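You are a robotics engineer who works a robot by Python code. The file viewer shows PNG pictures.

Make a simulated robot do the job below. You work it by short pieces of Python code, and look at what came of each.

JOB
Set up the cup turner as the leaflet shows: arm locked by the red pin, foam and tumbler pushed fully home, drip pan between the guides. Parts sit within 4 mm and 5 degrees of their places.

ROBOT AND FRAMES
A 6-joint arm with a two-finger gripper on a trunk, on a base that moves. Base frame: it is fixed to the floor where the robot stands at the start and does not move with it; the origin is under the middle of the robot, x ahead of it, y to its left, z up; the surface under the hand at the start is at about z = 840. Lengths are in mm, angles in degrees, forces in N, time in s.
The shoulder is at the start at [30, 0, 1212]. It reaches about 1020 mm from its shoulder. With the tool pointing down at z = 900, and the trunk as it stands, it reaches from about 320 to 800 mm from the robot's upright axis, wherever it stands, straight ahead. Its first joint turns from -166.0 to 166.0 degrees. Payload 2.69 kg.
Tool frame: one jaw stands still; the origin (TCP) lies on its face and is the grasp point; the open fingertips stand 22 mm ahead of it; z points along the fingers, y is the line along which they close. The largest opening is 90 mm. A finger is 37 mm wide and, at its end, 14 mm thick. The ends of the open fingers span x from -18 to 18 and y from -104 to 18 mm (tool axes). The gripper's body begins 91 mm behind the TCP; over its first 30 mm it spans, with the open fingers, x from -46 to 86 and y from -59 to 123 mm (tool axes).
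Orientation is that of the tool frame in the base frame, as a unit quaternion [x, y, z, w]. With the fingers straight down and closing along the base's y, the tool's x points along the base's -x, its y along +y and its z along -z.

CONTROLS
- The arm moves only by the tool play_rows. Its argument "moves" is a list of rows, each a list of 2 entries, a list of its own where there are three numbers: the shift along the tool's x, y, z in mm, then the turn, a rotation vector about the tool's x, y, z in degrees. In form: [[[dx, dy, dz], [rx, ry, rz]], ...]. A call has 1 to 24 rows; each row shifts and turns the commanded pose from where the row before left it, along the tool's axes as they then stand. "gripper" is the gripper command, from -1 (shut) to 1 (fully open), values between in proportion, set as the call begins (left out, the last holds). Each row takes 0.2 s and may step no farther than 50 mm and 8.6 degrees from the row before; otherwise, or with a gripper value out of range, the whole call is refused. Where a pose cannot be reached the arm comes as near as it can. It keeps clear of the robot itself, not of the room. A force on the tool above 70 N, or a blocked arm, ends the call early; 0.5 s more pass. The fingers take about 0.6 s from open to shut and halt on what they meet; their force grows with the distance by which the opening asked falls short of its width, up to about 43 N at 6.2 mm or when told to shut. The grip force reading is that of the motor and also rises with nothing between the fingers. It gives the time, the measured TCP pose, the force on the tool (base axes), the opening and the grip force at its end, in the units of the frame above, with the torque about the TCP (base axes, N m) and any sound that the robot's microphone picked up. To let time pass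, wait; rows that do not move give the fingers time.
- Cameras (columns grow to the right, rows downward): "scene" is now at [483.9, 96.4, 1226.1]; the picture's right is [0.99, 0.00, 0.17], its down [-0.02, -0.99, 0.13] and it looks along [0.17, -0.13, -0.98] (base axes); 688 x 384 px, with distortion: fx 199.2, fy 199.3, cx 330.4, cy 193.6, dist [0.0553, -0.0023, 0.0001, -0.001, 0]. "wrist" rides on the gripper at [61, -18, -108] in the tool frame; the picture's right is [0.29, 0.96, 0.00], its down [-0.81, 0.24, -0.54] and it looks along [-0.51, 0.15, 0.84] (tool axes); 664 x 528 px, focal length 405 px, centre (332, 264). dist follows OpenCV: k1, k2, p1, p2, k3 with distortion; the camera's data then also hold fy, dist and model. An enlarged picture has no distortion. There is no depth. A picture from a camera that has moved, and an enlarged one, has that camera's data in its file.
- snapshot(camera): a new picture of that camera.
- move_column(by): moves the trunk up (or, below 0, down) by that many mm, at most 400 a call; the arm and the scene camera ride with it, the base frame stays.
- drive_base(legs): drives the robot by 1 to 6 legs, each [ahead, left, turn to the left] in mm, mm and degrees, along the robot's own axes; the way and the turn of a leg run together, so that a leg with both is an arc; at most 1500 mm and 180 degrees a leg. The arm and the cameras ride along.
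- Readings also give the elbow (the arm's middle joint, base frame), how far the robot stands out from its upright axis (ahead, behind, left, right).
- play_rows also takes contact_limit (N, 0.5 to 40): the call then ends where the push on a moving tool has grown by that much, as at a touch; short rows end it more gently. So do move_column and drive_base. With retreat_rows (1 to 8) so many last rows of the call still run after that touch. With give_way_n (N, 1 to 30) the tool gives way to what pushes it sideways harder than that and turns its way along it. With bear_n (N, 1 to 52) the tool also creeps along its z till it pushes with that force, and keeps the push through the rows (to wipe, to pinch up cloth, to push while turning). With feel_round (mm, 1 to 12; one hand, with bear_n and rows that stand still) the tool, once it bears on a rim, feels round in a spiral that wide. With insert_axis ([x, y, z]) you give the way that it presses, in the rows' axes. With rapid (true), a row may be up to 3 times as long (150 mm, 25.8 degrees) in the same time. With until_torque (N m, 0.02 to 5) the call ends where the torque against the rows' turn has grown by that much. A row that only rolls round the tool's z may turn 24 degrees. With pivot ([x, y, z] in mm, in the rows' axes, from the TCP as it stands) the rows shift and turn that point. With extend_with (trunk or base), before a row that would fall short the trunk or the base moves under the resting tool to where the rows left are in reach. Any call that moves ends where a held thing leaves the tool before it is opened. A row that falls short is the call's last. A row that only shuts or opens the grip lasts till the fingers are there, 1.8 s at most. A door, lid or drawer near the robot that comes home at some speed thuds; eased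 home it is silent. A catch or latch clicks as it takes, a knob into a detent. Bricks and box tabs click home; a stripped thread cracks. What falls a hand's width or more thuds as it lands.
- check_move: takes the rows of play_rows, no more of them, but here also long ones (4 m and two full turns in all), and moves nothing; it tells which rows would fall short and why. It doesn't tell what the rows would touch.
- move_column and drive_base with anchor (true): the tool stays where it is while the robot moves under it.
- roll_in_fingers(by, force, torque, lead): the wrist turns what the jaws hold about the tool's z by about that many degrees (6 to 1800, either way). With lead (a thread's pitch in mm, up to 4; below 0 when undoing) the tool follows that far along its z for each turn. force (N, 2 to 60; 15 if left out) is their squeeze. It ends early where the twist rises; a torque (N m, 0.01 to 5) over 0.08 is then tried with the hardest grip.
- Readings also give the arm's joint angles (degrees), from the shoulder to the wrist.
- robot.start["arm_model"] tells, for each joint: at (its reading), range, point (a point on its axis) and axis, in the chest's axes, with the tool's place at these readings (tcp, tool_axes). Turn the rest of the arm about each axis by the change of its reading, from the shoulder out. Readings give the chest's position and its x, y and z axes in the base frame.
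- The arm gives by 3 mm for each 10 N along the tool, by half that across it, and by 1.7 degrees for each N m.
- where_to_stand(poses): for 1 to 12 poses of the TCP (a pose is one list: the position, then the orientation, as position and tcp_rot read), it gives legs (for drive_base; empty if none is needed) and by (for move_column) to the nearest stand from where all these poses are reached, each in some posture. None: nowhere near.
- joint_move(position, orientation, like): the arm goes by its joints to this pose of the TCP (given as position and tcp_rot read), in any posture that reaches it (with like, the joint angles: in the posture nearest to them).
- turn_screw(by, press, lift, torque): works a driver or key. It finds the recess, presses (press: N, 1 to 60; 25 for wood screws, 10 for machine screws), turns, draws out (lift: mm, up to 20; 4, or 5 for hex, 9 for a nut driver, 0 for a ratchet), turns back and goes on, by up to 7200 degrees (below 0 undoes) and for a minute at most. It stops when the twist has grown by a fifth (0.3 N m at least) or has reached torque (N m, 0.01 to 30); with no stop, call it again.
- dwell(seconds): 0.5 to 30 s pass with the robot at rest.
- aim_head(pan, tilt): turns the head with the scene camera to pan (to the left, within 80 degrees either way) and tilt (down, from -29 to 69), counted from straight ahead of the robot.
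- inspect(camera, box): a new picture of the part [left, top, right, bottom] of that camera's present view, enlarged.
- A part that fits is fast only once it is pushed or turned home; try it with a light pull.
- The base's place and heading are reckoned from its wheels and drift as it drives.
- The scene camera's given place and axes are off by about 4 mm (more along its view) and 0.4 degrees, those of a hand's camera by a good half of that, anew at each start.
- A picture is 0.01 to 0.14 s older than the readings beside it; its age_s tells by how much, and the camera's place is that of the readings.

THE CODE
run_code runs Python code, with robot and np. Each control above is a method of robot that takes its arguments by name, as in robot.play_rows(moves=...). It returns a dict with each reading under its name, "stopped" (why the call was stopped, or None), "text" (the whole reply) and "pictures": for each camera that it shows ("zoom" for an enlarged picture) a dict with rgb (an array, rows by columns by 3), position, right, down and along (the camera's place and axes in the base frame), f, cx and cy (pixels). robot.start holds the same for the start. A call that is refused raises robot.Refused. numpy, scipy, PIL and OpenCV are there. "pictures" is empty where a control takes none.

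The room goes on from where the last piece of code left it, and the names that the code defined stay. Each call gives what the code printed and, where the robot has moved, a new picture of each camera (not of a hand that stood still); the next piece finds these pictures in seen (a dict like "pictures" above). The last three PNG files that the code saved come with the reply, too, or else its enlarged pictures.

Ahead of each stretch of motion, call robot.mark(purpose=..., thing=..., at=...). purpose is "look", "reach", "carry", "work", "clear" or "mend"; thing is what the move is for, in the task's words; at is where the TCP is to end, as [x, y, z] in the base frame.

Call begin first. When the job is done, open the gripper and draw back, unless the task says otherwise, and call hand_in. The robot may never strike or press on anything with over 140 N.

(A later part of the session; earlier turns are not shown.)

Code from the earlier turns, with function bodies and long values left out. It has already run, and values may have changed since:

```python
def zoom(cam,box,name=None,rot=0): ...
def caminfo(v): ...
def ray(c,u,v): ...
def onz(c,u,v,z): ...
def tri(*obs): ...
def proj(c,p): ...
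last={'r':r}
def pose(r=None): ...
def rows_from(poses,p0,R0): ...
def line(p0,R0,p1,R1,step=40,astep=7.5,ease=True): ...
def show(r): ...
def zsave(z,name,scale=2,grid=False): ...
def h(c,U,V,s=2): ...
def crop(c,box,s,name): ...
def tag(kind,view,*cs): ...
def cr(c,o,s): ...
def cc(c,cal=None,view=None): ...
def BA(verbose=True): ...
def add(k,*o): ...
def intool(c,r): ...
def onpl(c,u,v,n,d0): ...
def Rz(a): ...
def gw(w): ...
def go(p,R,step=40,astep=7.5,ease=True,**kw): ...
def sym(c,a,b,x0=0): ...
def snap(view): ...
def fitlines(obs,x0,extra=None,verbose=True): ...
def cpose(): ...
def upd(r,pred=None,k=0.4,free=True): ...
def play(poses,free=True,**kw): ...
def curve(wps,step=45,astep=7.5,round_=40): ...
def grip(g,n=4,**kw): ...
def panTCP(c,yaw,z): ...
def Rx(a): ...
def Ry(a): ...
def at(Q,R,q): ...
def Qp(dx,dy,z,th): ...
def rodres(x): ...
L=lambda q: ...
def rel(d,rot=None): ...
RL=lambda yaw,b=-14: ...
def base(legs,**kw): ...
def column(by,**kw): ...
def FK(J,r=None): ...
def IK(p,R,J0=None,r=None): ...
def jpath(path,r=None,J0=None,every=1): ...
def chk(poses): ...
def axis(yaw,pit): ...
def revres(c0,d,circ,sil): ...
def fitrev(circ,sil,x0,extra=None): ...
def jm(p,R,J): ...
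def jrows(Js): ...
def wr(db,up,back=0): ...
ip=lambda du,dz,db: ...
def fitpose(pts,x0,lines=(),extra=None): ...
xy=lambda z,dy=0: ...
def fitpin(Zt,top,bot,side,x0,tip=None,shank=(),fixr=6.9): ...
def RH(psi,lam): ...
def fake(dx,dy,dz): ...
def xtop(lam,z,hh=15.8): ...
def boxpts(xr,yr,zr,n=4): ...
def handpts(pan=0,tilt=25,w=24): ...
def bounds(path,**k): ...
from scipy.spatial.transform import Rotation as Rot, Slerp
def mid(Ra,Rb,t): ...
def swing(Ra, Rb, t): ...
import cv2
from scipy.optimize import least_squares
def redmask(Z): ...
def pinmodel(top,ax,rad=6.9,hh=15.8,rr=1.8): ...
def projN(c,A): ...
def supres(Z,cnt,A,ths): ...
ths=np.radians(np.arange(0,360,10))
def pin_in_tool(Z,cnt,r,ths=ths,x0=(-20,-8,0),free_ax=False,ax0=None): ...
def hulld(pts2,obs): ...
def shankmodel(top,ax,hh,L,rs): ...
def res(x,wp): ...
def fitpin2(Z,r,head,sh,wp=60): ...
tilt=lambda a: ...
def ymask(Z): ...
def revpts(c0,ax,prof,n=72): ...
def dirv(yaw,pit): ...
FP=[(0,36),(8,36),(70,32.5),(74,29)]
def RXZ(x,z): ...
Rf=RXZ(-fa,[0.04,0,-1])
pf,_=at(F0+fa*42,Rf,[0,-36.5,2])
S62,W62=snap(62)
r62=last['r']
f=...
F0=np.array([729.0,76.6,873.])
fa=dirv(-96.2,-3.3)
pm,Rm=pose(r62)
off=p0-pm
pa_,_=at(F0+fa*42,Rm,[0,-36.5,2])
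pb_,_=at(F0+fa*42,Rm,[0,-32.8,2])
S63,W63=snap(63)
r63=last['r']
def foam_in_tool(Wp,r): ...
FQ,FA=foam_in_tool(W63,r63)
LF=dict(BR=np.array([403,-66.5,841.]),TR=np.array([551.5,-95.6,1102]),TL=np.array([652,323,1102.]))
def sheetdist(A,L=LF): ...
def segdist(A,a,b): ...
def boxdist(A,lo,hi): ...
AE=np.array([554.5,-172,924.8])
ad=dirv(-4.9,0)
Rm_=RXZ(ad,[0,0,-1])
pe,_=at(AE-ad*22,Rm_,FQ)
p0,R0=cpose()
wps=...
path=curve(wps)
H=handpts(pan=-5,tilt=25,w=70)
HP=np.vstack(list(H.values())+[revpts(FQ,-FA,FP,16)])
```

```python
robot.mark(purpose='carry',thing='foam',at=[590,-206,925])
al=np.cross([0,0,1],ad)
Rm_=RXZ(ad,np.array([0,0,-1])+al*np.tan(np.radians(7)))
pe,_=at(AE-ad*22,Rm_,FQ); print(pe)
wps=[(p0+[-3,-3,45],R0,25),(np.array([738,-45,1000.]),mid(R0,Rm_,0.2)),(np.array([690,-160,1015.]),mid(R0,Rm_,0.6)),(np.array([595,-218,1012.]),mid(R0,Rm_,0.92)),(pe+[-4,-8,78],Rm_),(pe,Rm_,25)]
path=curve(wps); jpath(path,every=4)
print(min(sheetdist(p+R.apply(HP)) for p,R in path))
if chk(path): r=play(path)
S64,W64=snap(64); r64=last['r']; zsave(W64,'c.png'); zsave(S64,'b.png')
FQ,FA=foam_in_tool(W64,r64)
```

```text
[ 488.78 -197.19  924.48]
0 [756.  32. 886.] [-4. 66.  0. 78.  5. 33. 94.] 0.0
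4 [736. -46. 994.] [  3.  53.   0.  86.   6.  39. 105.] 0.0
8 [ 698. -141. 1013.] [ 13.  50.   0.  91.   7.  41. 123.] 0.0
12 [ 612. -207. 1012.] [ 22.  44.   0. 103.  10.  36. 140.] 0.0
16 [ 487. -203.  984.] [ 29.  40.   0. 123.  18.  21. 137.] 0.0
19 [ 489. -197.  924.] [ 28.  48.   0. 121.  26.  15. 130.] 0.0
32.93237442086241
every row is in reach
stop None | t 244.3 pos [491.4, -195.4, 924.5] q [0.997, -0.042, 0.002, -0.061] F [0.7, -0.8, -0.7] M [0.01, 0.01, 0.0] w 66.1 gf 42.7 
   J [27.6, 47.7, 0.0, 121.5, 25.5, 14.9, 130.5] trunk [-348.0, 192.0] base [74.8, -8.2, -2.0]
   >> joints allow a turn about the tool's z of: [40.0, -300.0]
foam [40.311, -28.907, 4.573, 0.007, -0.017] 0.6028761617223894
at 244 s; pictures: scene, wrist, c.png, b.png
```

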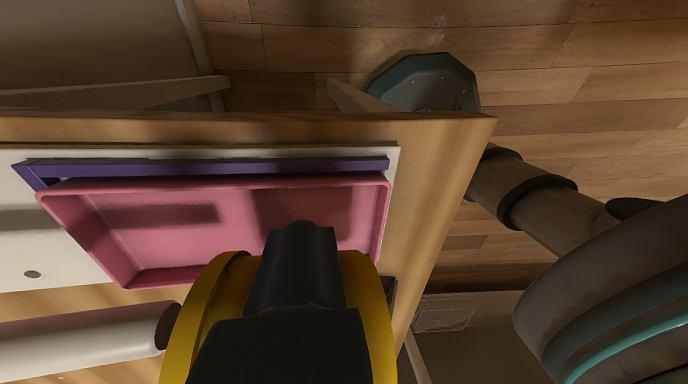

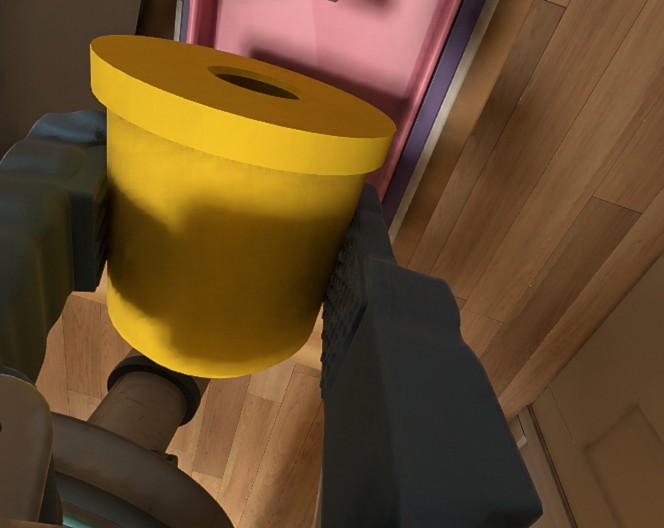

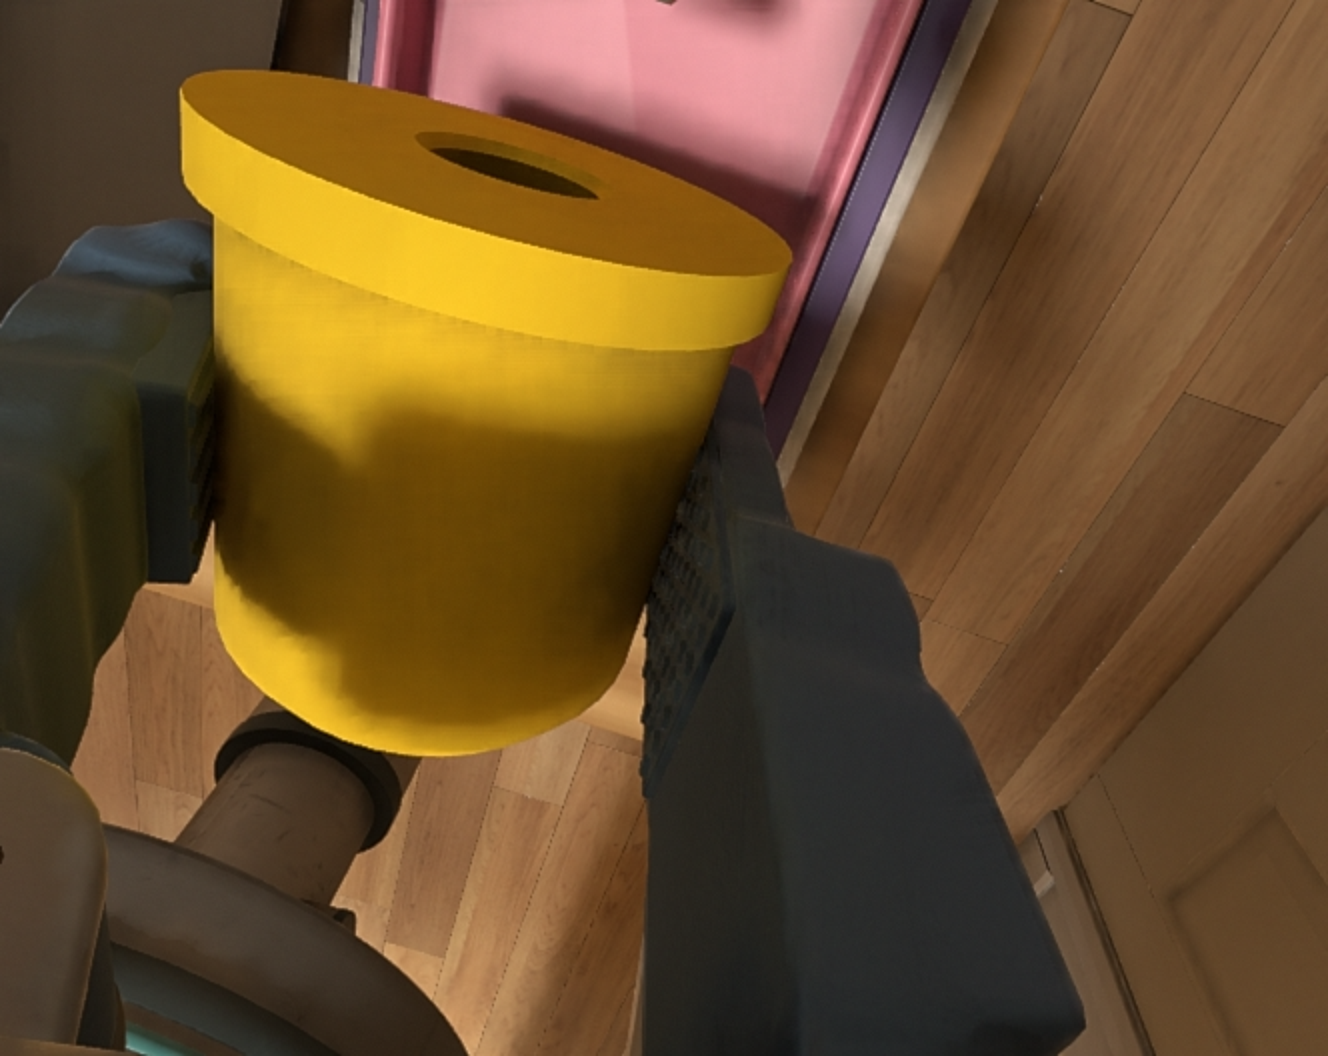

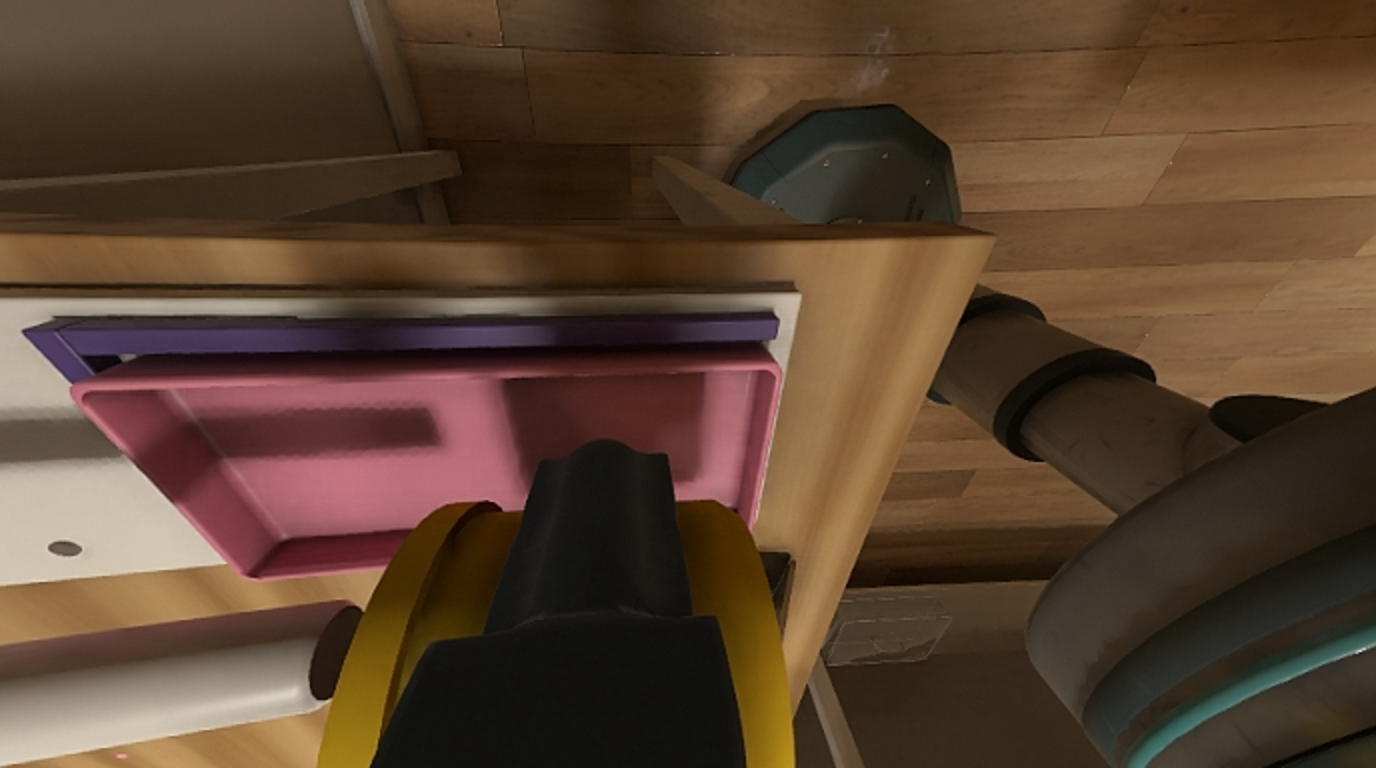

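```python
FQ,FA=foam_in_tool(W63,r63)
def raydist(c,U,V,a,d):
    o=np.array(c['position']); v=onz(c,U/2,V/2,o[2]-100)-o; v/=np.linalg.norm(v)
    n_=np.cross(v,d); return abs((a-o)@n_)/np.linalg.norm(n_)
c=cc(S64); sil=[(5,647),(170,621),(335,601),(5,763),(160,735),(305,713)]
f=least_squares(lambda x:[raydist(c,U,V,AE+al*x[0]+[0,0,x[1]],dirv(-4.9,x[2]))-10.5 for U,V in sil],[0,0,0]); print(f.x,f.fun.round(2))
AE1=AE+al*f.x[0]+[0,0,f.x[1]]
pm,Rm=pose(r64); b=pm+Rm.apply(FQ); print('bore',b,'d along,left,up',(AE1-b)@ad,(AE1-b)@al,(AE1-b)[2])
e_=onpl(c,335/2,652/2,al,al@AE1); print('end',e_,(e_-b)@ad)
p0,R0=cpose()
r=play([(p0+ad*6,R0),(p0+ad*12,R0)],contact_limit=4)
S65,W65=snap(65); r65=last['r']; zsave(S65,'a.png')
Z65=zoom('wrist',[170,0,370,159]); tag('w',65,Z65); zsave(Z65,'c.png')
Y65=zoom('scene',[0,250,240,384]); tag('s',65,Y65); zsave(Y65,'b.png')
```

```text
foam [41.33, -30.521, 3.429, 0.009, -0.01] 0.8225436929163108
[ 1.6  -5.38  1.47] [-0.4   0.34  0.03 -0.13 -0.2   0.31]
bore [ 535.17 -168.27  924.77] d along,left,up 19.582758462838996 -0.4595677080122046 -5.352730964692341
end [ 557.53 -170.65  919.78] 22.483272428955647
stop None | t 245.2 pos [502.3, -197.1, 922.9] q [0.997, -0.042, 0.002, -0.062] F [0.4, 0.4, 0.4] M [-0.02, -0.01, -0.01] w 66.1 gf 42.4 
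   J [27.0, 48.2, 0.0, 119.8, 23.8, 16.1, 132.8] trunk [-348.0, 192.0] base [74.8, -8.2, -2.0]
   >> joints allow a turn about the tool's z of: [40.0, -300.0]
3.32 times; it has an f, cx and cy of its own (528, 664, 3)
2.94 times; it has an f, cx and cy of its own (382, 688, 3)
at 245 s; pictures: scene, wrist, a.png, c.png, b.png
```

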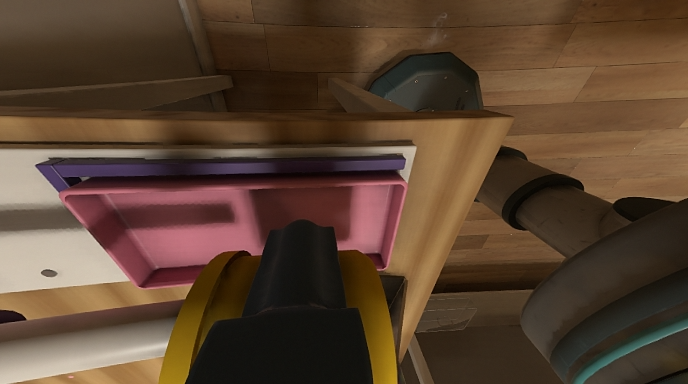

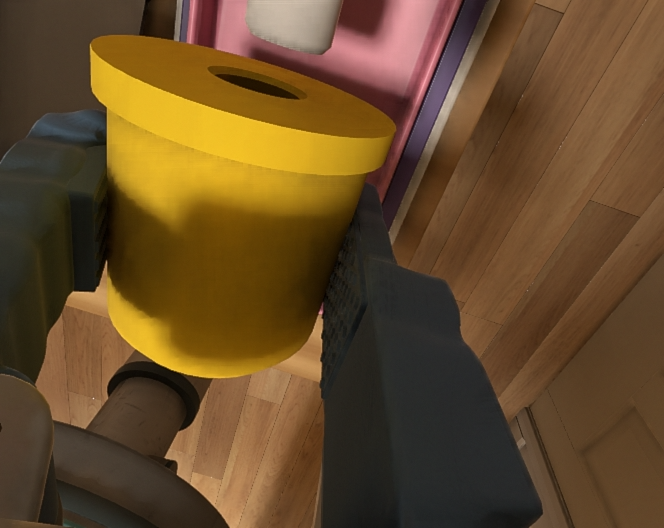

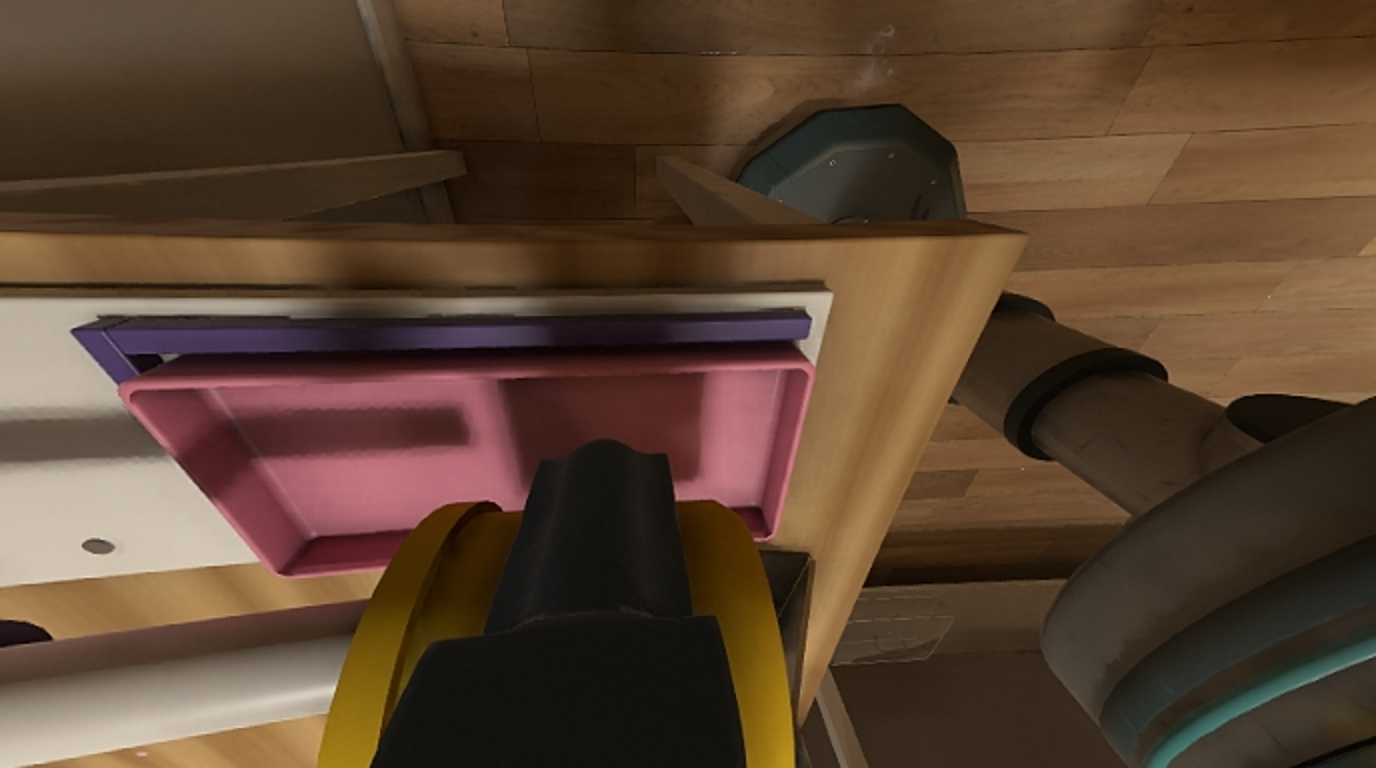

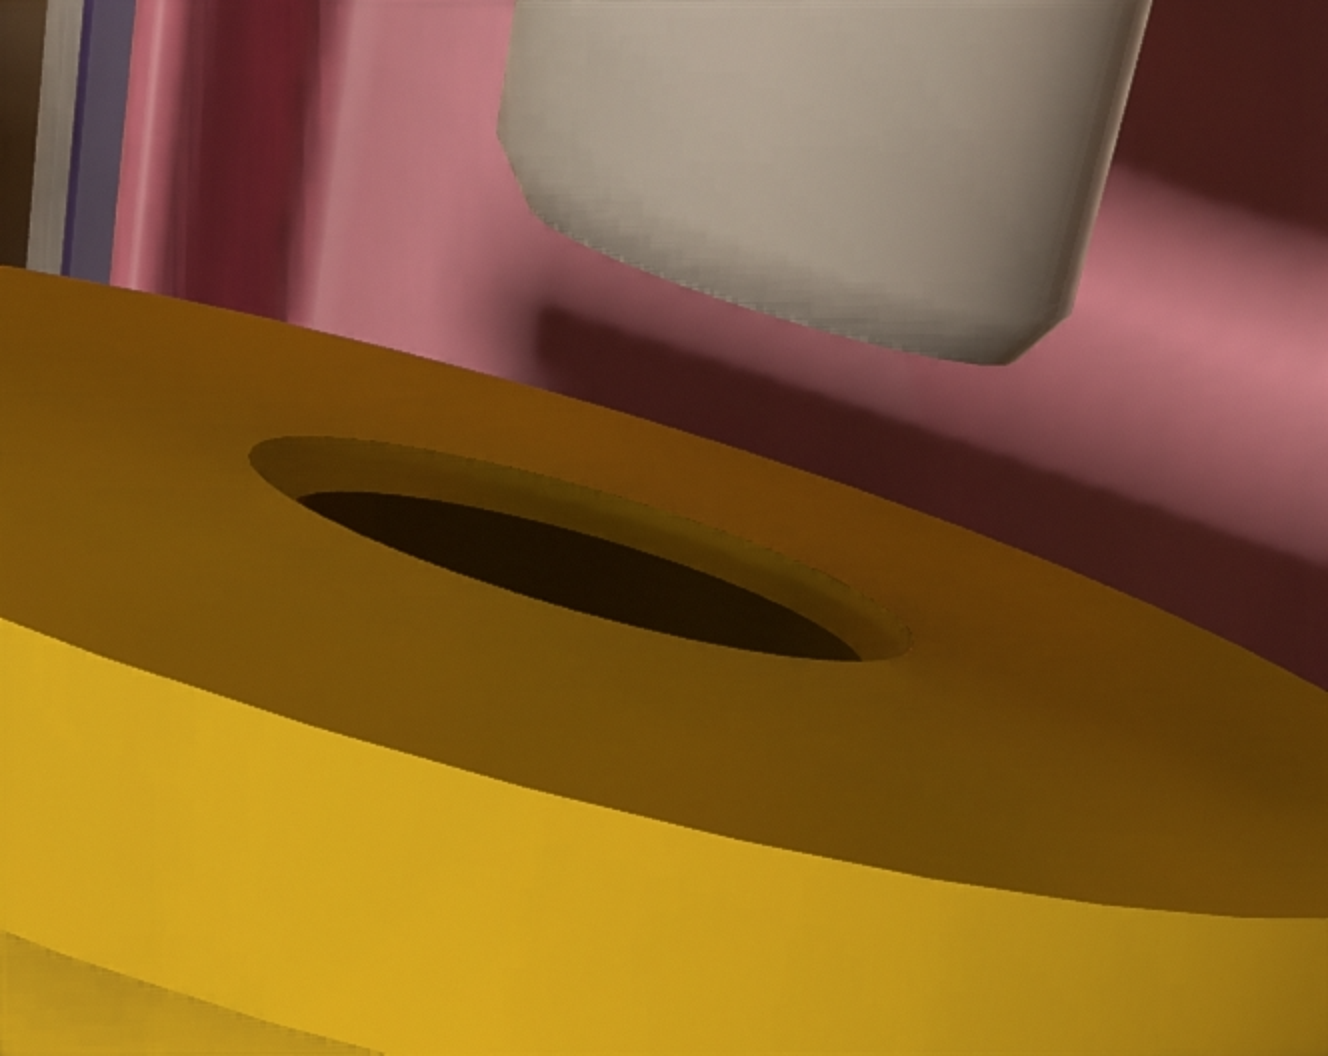

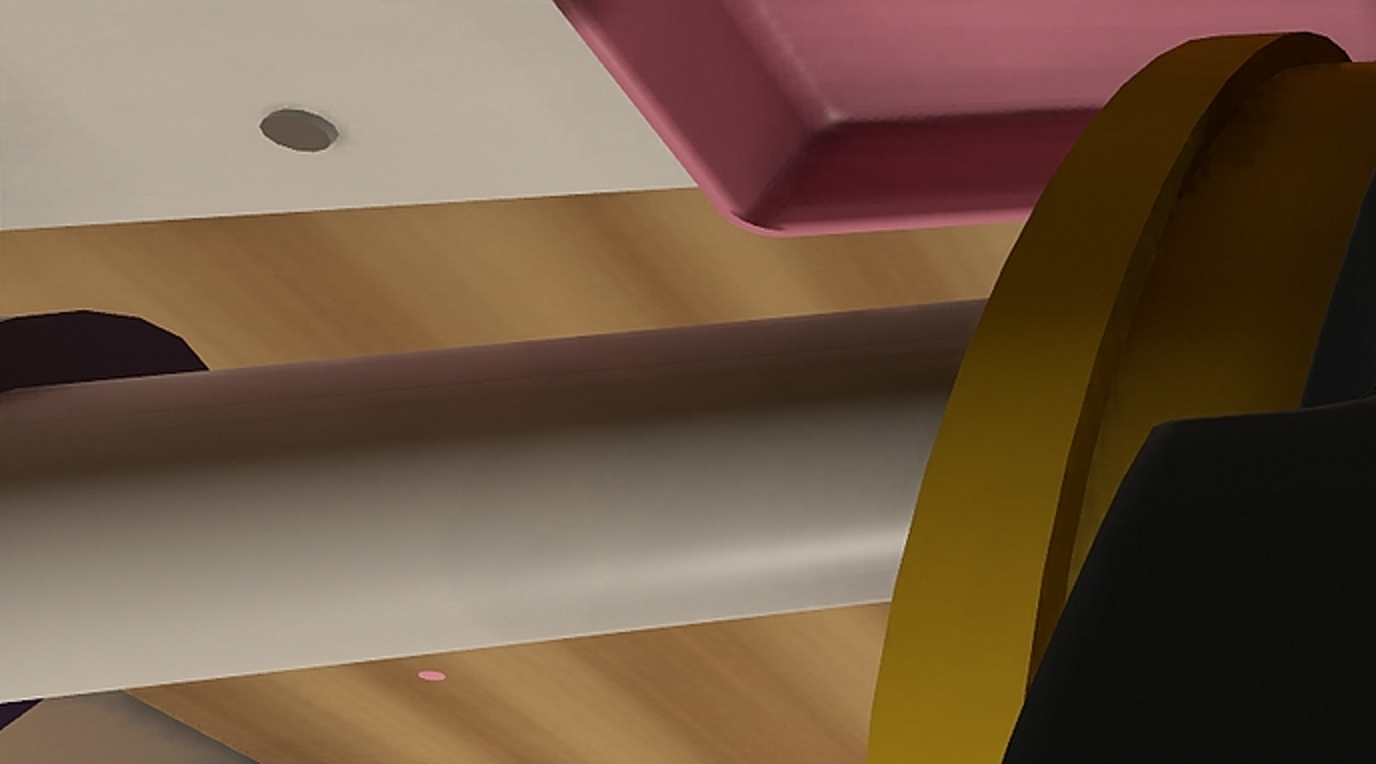

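```python
cw,cs=cc(Z65),cc(Y65)
silW=[(517,2),(498,130),(1152,2),(1072,312)]; silS=[(3,390),(500,343),(985,298),(3,703),(450,652),(890,602)]
def ares(x):
    a=AE+al*x[0]+[0,0,x[1]]; d=dirv(x[4],x[2])
    return [raydist(cw,U,V,a,d)-x[3] for U,V in silW]+[raydist(cs,U,V,a,d)-x[3] for U,V in silS]+[(x[4]+4.9)*0.15]
f=least_squares(ares,[0,-3,0,10.5,-4.9]); print('arm',f.x.round(2),f.fun.round(2))
AE1=AE+al*f.x[0]+[0,0,f.x[1]]; ad1=dirv(f.x[4],f.x[2])
e_=onz(cw,775/2,283/2,AE1[2]); AE1=AE1+ad1*((e_-AE1)@ad1); print('end',AE1)
pm,Rm=pose(r65)
fl=np.array([(868,760),(890,610),(925,470),(965,350),(1010,255),(1060,165),(1130,82),(1200,38),(1290,31)])/2
cn=ymask(W63); T=intool(W63,r63); Ts=intool(Y65,r65); Tz=intool(Z65,r65); d=np.c_[np.cos(ths),np.sin(ths)]
def fres(x):
    prof=[(a*x[5],b*x[5]) for a,b in FP]; A=revpts(x[:3],[-1,x[3],x[4]],prof)
    return np.r_[(projN(T,A)@d.T).max(0)-((cn+0.5)@d.T).max(0)-0.5,hulld(projN(Ts,A),fl)]
f=least_squares(fres,[41,-31,3,0,0,1]); print('foam',f.x.round(3).tolist(),f.fun[-9:].round(1),np.std(f.fun))
FQ2=f.x[:3]; FA2=np.array([1,-f.x[3],-f.x[4]]); FA2/=np.linalg.norm(FA2)
print('bore px',projN(Tz,FQ2[None])*2,'obs (580,548)')
for q in (FQ,FQ2):
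    b=pm+Rm.apply(q); print('d along,left,up',((AE1-b)@ad).round(2),((AE1-b)@al).round(2),(AE1-b)[2].round(2))
v=Rm.apply(FA2); print('foam yaw,pitch',np.degrees(np.arctan2(v[1],v[0])),np.degrees(np.arcsin(v[2])))
bo=onz(cw,290,274,(pm+Rm.apply(FQ2))[2]); print('by bore px',(AE1-bo)@al)
```

```text
arm [-2.04 -3.34  1.34 10.41 -4.65] [-0.01 -0.01 -0.02 -0.01 -0.03  0.03  0.02 -0.02  0.    0.04  0.04]
end [ 555.54 -174.13  921.49]
foam [40.141, -30.347, 0.996, -0.012, 0.048, 0.994] [-0.   0.2 -1.  -2.1 -5.2 -6.5 -8.2 -0.5 -0. ] 2.8246985468184
bore px [[612.37 586.87]] obs (580,548)
d along,left,up 9.79 -3.33 -1.73
d along,left,up 10.98 -2.86 -4.13
foam yaw,pitch -5.863290437790993 2.565067592288549
by bore px -4.28979437302307
at 245 s; pictures: none, as the robot has not moved
```

```python
Y65b=zoom('scene',[140,234,410,384]); tag('s',65,Y65b)
a=Y65b['rgb'].astype(float); m=((a[...,2]<0.22*a[...,0])&(a[...,1]>0.55*a[...,0])&(a[...,0]>35)).astype(np.uint8)
m=cv2.morphologyEx(m,cv2.MORPH_OPEN,np.ones((3,3),np.uint8))
pts=[]
for v in range(70,378,14):
    u=np.where(m[v])[0]
    if len(u): pts+= [(u.min(),v+0.5),(u.max()+1,v+0.5)]
fl=np.array(pts,float); Ts=intool(Y65b,r65)
cn=ymask(W63)
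def fmodel(x): return revpts(x[:3],[-1,x[3],x[4]],[(0,x[5]),(x[9],x[5]),(x[7]-x[8],x[6]),(x[7],x[6]-x[10])])
def fres(x):
    A=fmodel(x)
    return np.r_[(projN(T,A)@d.T).max(0)-((cn+0.5)@d.T).max(0)-0.5,hulld(projN(Ts,A),fl),(projN(Tz,x[None,:3])[0]-[290,274])*0.5,(x[8]-4)*.5,(x[9]-8)*.5,(x[10]-3.5)*.5]
f=least_squares(fres,[41,-31,3,0,0,36,32.5,74,4,8,3.5],loss='soft_l1'); print('foam',f.x.round(3).tolist(),np.std(f.fun)); print(f.fun.round(1))
im=cv2.resize(Y65b['rgb'],None,fx=2,fy=2).copy()
for u,v in projN(Ts,fmodel(f.x)): cv2.circle(im,(int(u*2),int(v*2)),2,(255,0,0),-1)
for u,v in fl: cv2.circle(im,(int(u*2),int(v*2)),3,(0,255,0),1)
from PIL import Image; Image.fromarray(im).save('a.png')
FQ2=f.x[:3]; FA2=np.array([1,-f.x[3],-f.x[4]]); FA2/=np.linalg.norm(FA2)
b=pm+Rm.apply(FQ2); print('d along,left,up',((AE1-b)@ad).round(2),((AE1-b)@al).round(2),(AE1-b)[2].round(2))
v=Rm.apply(FA2); print('foam yaw,pitch',np.degrees(np.arctan2(v[1],v[0])),np.degrees(np.arcsin(v[2])))
```

```text
2.64 times; it has an f, cx and cy of its own (382, 688, 3)
foam [40.281, -30.631, 2.196, -0.023, 0.018, 35.585, 31.043, 74.735, 5.122, 8.0, 2.408] 3.0737574332911897
[ -3.7  -2.4  -1.2 -11.2  -9.9  -8.4  -6.2  -3.   -1.8   0.3   0.3   0.9
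   1.9   1.4   0.2   2.7   1.2   0.8   1.8   1.    0.2  -0.2  -0.9  -1.3
  -1.6  -1.5  -1.2   0.    0.8  -1.3  -5.3  -7.3  -8.   -7.8  -7.1  -5.7
  -4.7  -1.2  -4.5   1.9  -3.9   0.   -3.8   1.1  -2.8   1.   -2.8   0.5
  -1.6   1.4  -0.8  -0.3  -1.3  -0.6  -0.7  -0.7  -0.6  -0.6  -0.2  -1.2
  -0.5  -0.6  -0.6  -0.7  -0.3  -0.6   0.1  -0.2  -0.   -0.5   0.8   0.4
   0.3   0.5   0.7   0.1   1.6   1.1   0.6   1.6   7.5   6.7   0.6   0.
  -0.5]
d along,left,up 10.84 -3.29 -2.97
foam yaw,pitch -6.231905621398199 0.7738214752804541
at 245 s; pictures: a.png
```

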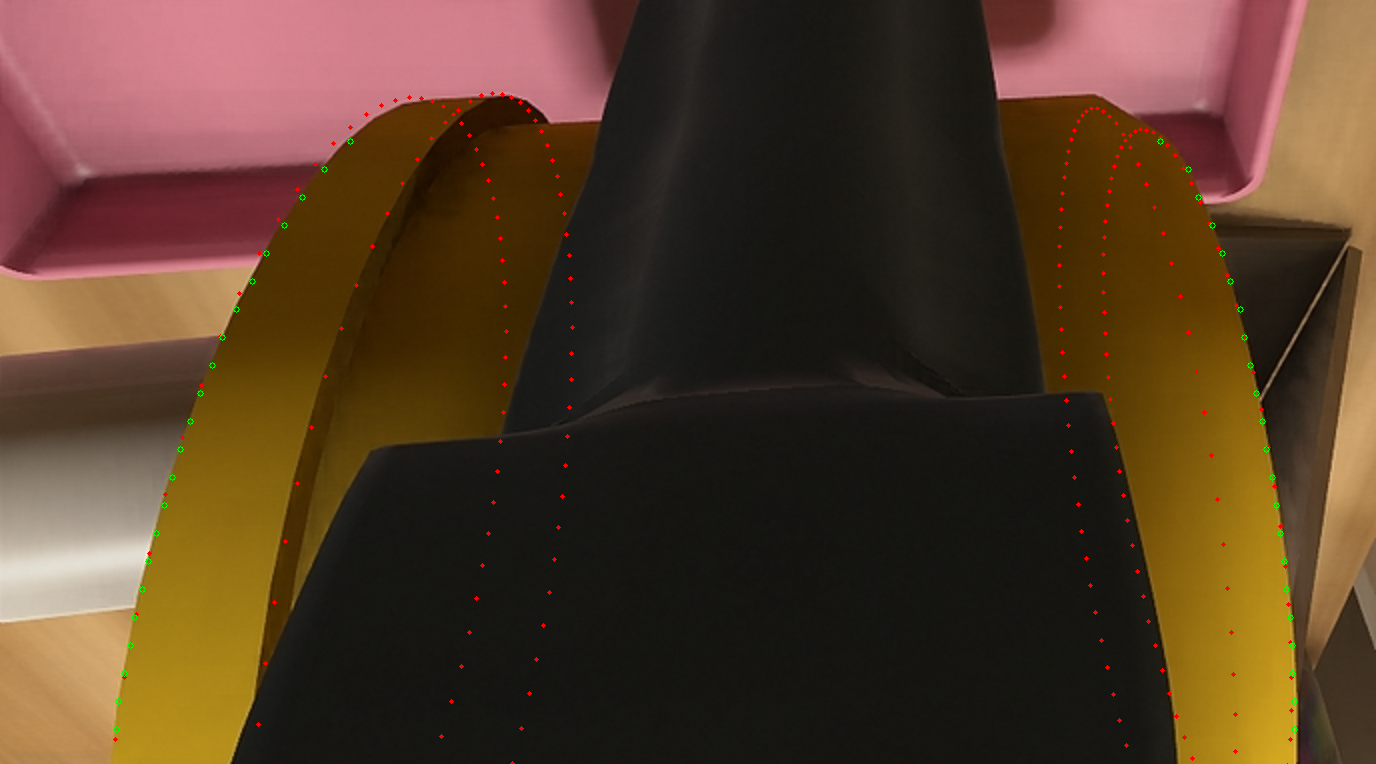

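```python
robot.mark(purpose='work',thing='foam',at=[591,-208,923])
p0,R0=cpose(); Q=p0+R0.apply(FQ)
R1=Rot.from_rotvec(-al*np.radians(1.2))*R0; print(R1.apply(FA))
Q1=Q+al*-3.8+[0,0,-2.7]
adf=dirv(-4.7,1.1)
path=[at(Q+al*-2.5+[0,0,-1.8]+adf*2,R1,FQ),at(Q1+adf*5,R1,FQ)]+[at(Q1+adf*k,R1,FQ) for k in (8,11,14,18,22,27,32)]
r=play(path,free=False,contact_limit=6)
S66,W66=snap(66); r66=last['r']
Z66=zoom('wrist',[170,0,370,159]); tag('w',66,Z66); zsave(Z66,'c.png')
```

```text
[ 1.   -0.07  0.01]
stop None | t 247.4 pos [534.3, -203.5, 921.8] q [0.997, -0.041, 0.013, -0.061] F [0.9, 0.4, -0.2] M [0.02, 0.05, -0.03] w 66.1 gf 42.5 
   J [26.1, 49.7, 0.0, 115.0, 23.2, 18.2, 134.6] trunk [-348.0, 192.0] base [74.8, -8.2, -2.0]
   >> joints allow a turn about the tool's z of: [40.0, -310.0]
3.32 times; it has an f, cx and cy of its own (528, 664, 3)
at 247 s; pictures: scene, wrist, c.png
```

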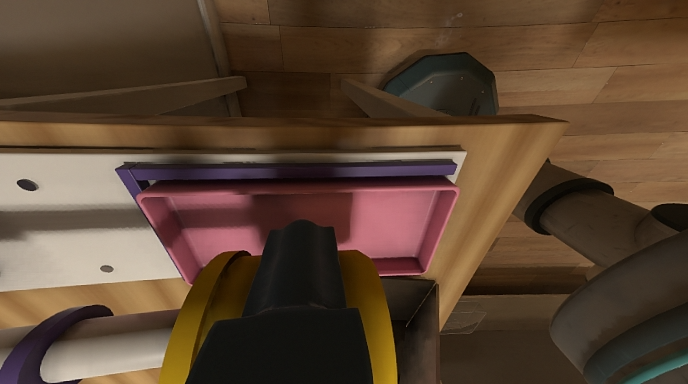

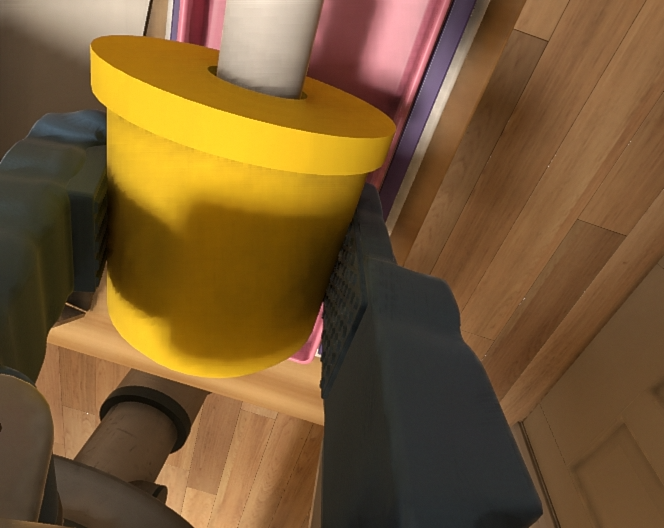

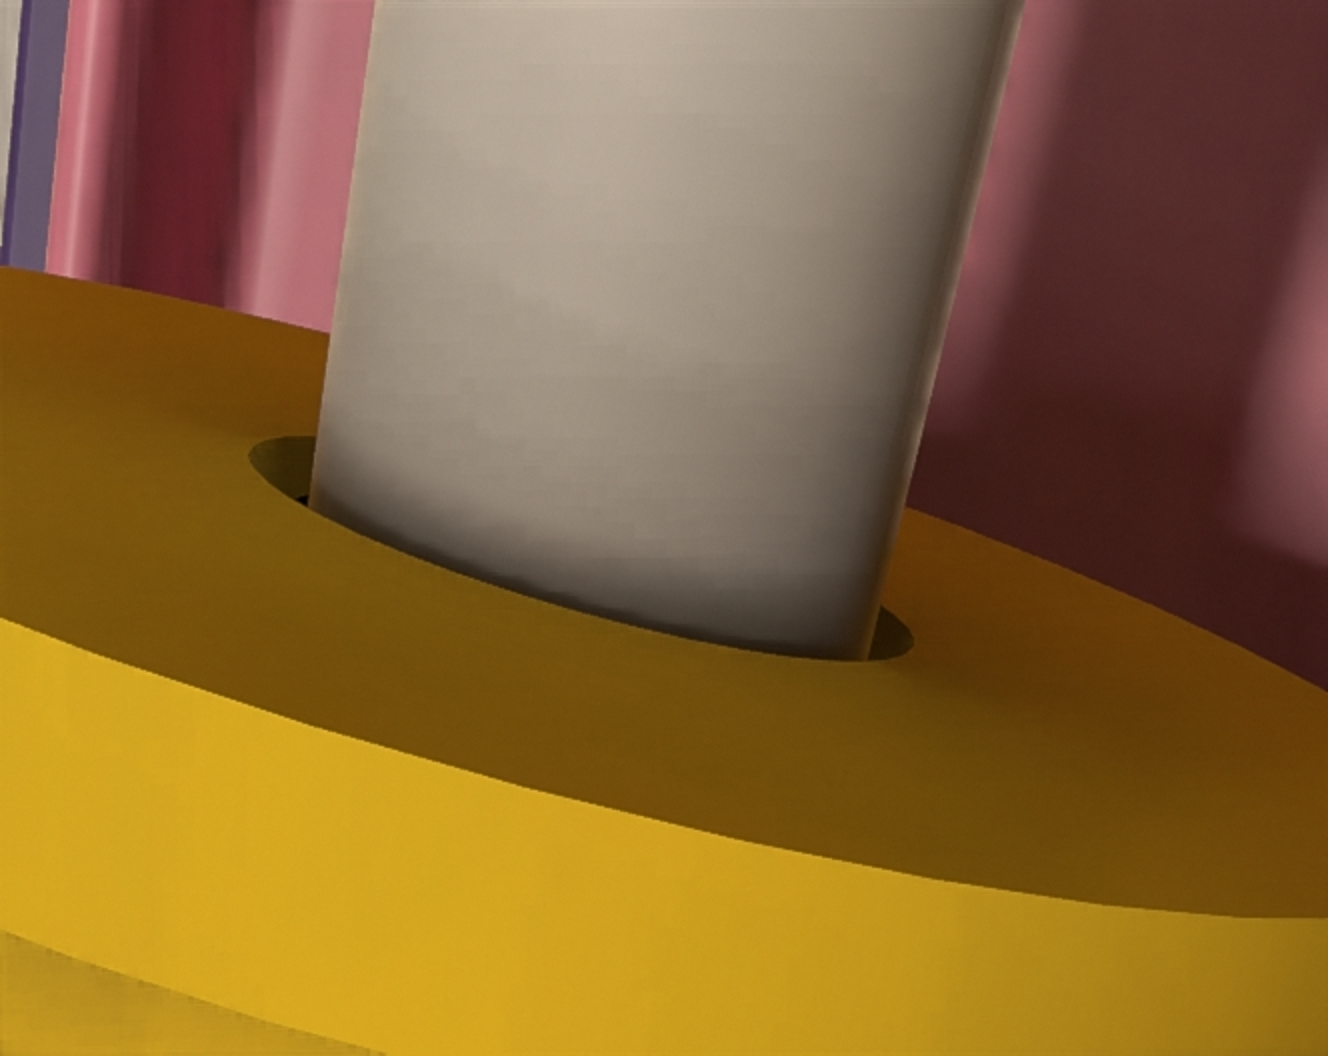

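```python
p0,R0=cpose()
path=[(p0+adf*k-al*0.2,R0) for k in (10,20,30,40,48,53,56,58,60,62,64)]
r=play(path,free=False,contact_limit=14); print(r['text'])
S67,W67=snap(67); r67=last['r']
Z67=zoom('wrist',[170,0,370,159]); tag('w',67,Z67); zsave(Z67,'c.png'); zsave(S67,'a.png')
```

```text
stop None | t 250.8 pos [592.2, -208.8, 922.2] q [0.997, -0.04, 0.013, -0.063] F [-14.4, -0.3, 1.2] M [-0.01, -0.22, 0.1] w 66.1 gf 42.5 
   J [23.6, 53.1, 0.0, 104.5, 17.6, 24.6, 143.0] trunk [-348.0, 192.0] base [74.7, -8.2, -2.0]
   >> joints allow a turn about the tool's z of: [30.0, -310.0]
   >> heard: snap
clock: 250.8
position: [592.2, -208.8, 922.2]
tcp_rot: [0.997, -0.04, 0.013, -0.063]
wrist_force: [-14.4, -0.3, 1.2]
moment: [-0.01, -0.22, 0.1]
gripper_width: 66.1
grasp_force: 42.5
joint angles: [23.6, 53.1, 0.0, 104.5, 17.6, 24.6, 143.0]
elbow: [419.2, -160.7, 1492.1]
joints allow a turn about the tool's z of: [30.0, -310.0]
trunk travel left (down, up): [-348.0, 192.0]
robot x, y, heading: [74.7, -8.2, -2.0]
stands out: [606.0, 270.0, 270.0, 315.0]
chest position: [77.7, -11.0, 1277.3]
chest axes: [[0.9995, -0.031, -0.0016], [0.031, 0.9995, 0.0014], [0.0015, -0.0014, 1.0]]
head pan, tilt: [-4.9, 25.0]
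heard: snap
3.32 times; it has an f, cx and cy of its own (528, 664, 3)
at 251 s; pictures: scene, wrist, c.png, a.png
```

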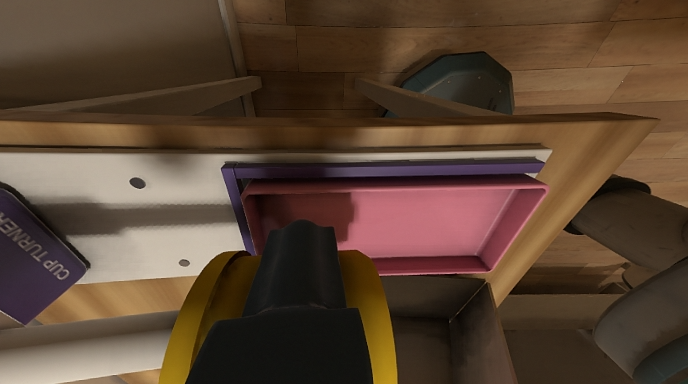

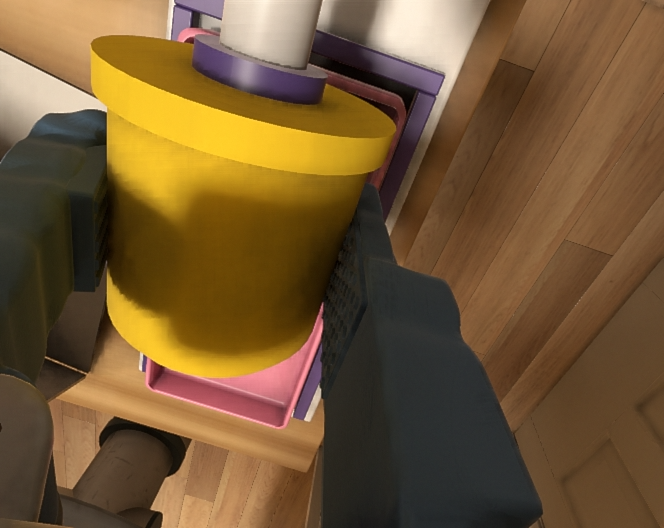

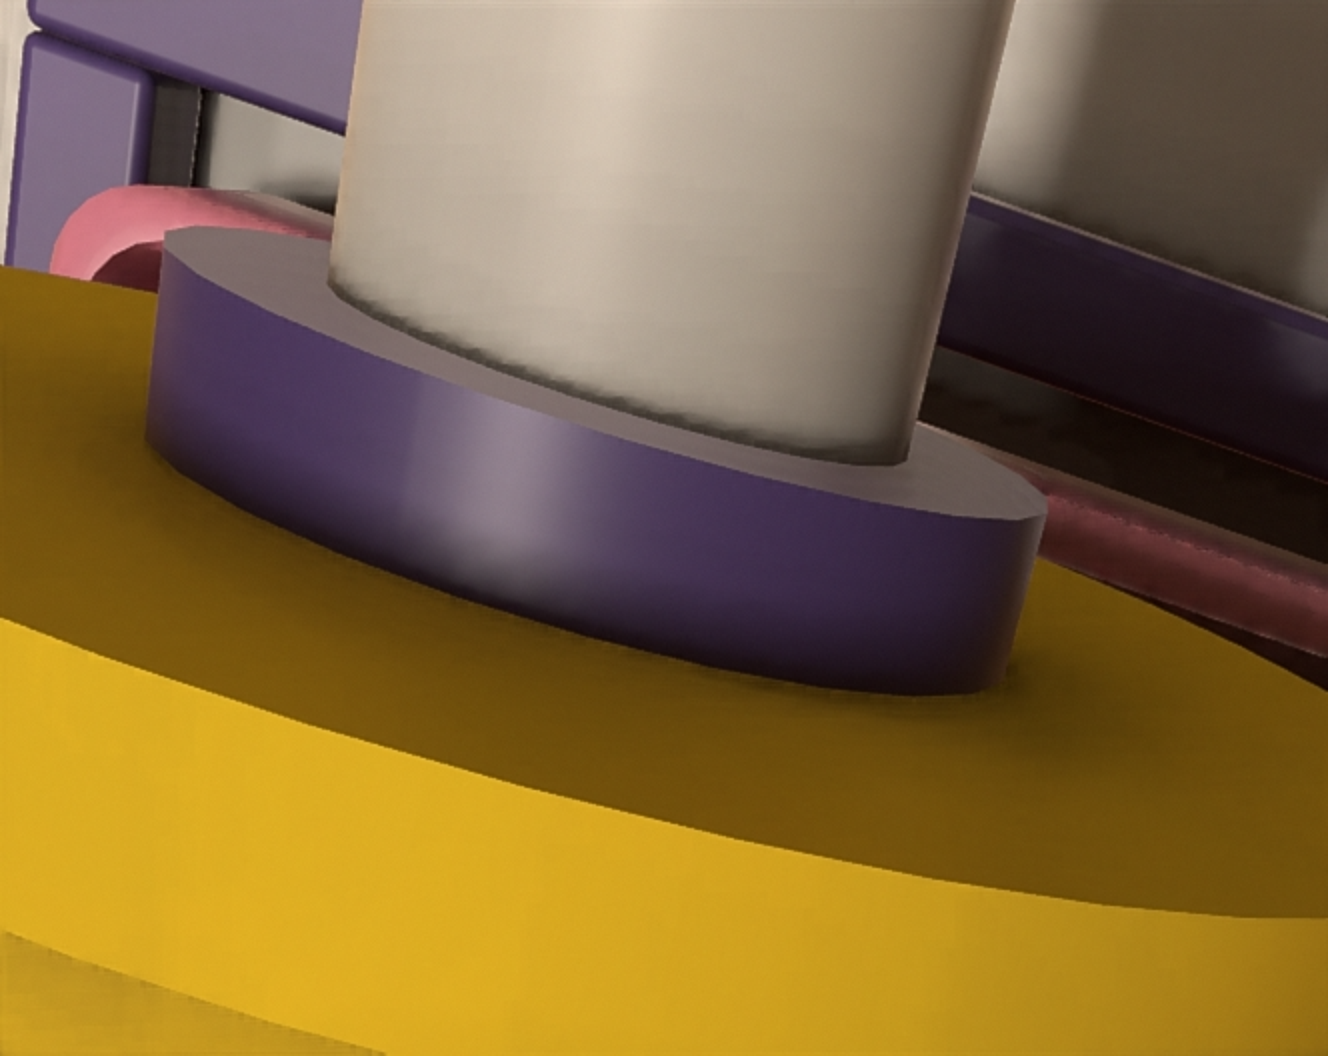

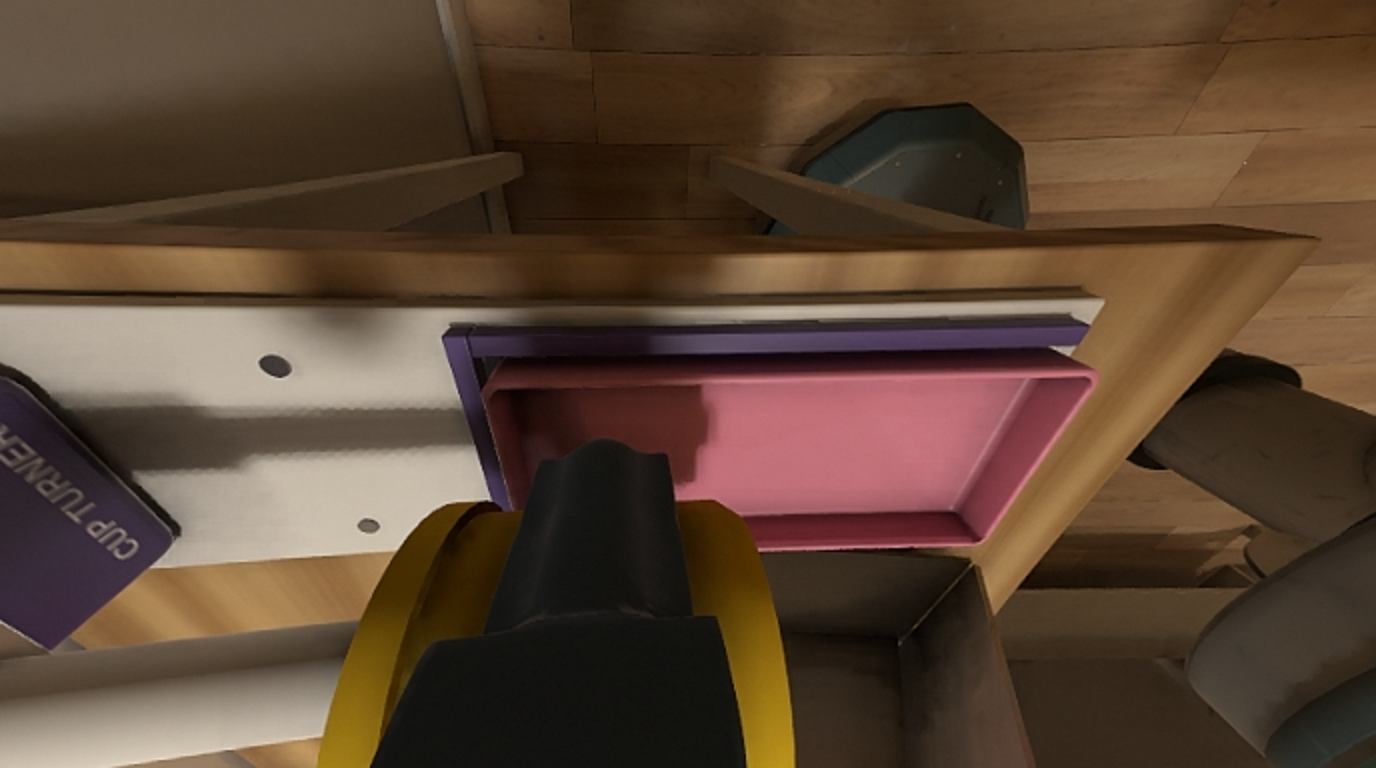

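```python
p0,R0=cpose(); pm,_=pose(r67); over=(p0-pm)@adf; print(over)
pl=p0-adf*(over+2.2)
r=play([(p0-adf*over*0.6,R0),(p0-adf*(over+0.5),R0),(pl,R0),(pl,R0),(pl,R0)],free=False)
S68,W68=snap(68); r68=last['r']
Z68=zoom('wrist',[170,0,370,159]); tag('w',68,Z68); zsave(Z68,'c.png')
```

```text
5.801590481058393
stop None | t 251.9 pos [590.5, -207.4, 922.6] q [0.997, -0.042, 0.014, -0.061] F [4.4, -0.4, -0.3] M [0.01, -0.01, -0.13] w 66.1 gf 42.6 
   J [23.7, 52.6, 0.0, 105.4, 17.7, 24.0, 143.0] trunk [-348.0, 192.0] base [75.0, -8.2, -2.0]
   >> mean force: [2.27, 0.19, -0.49]
   >> joints allow a turn about the tool's z of: [30.0, -310.0]
3.32 times; it has an f, cx and cy of its own (528, 664, 3)
at 252 s; pictures: scene, wrist, c.png
```

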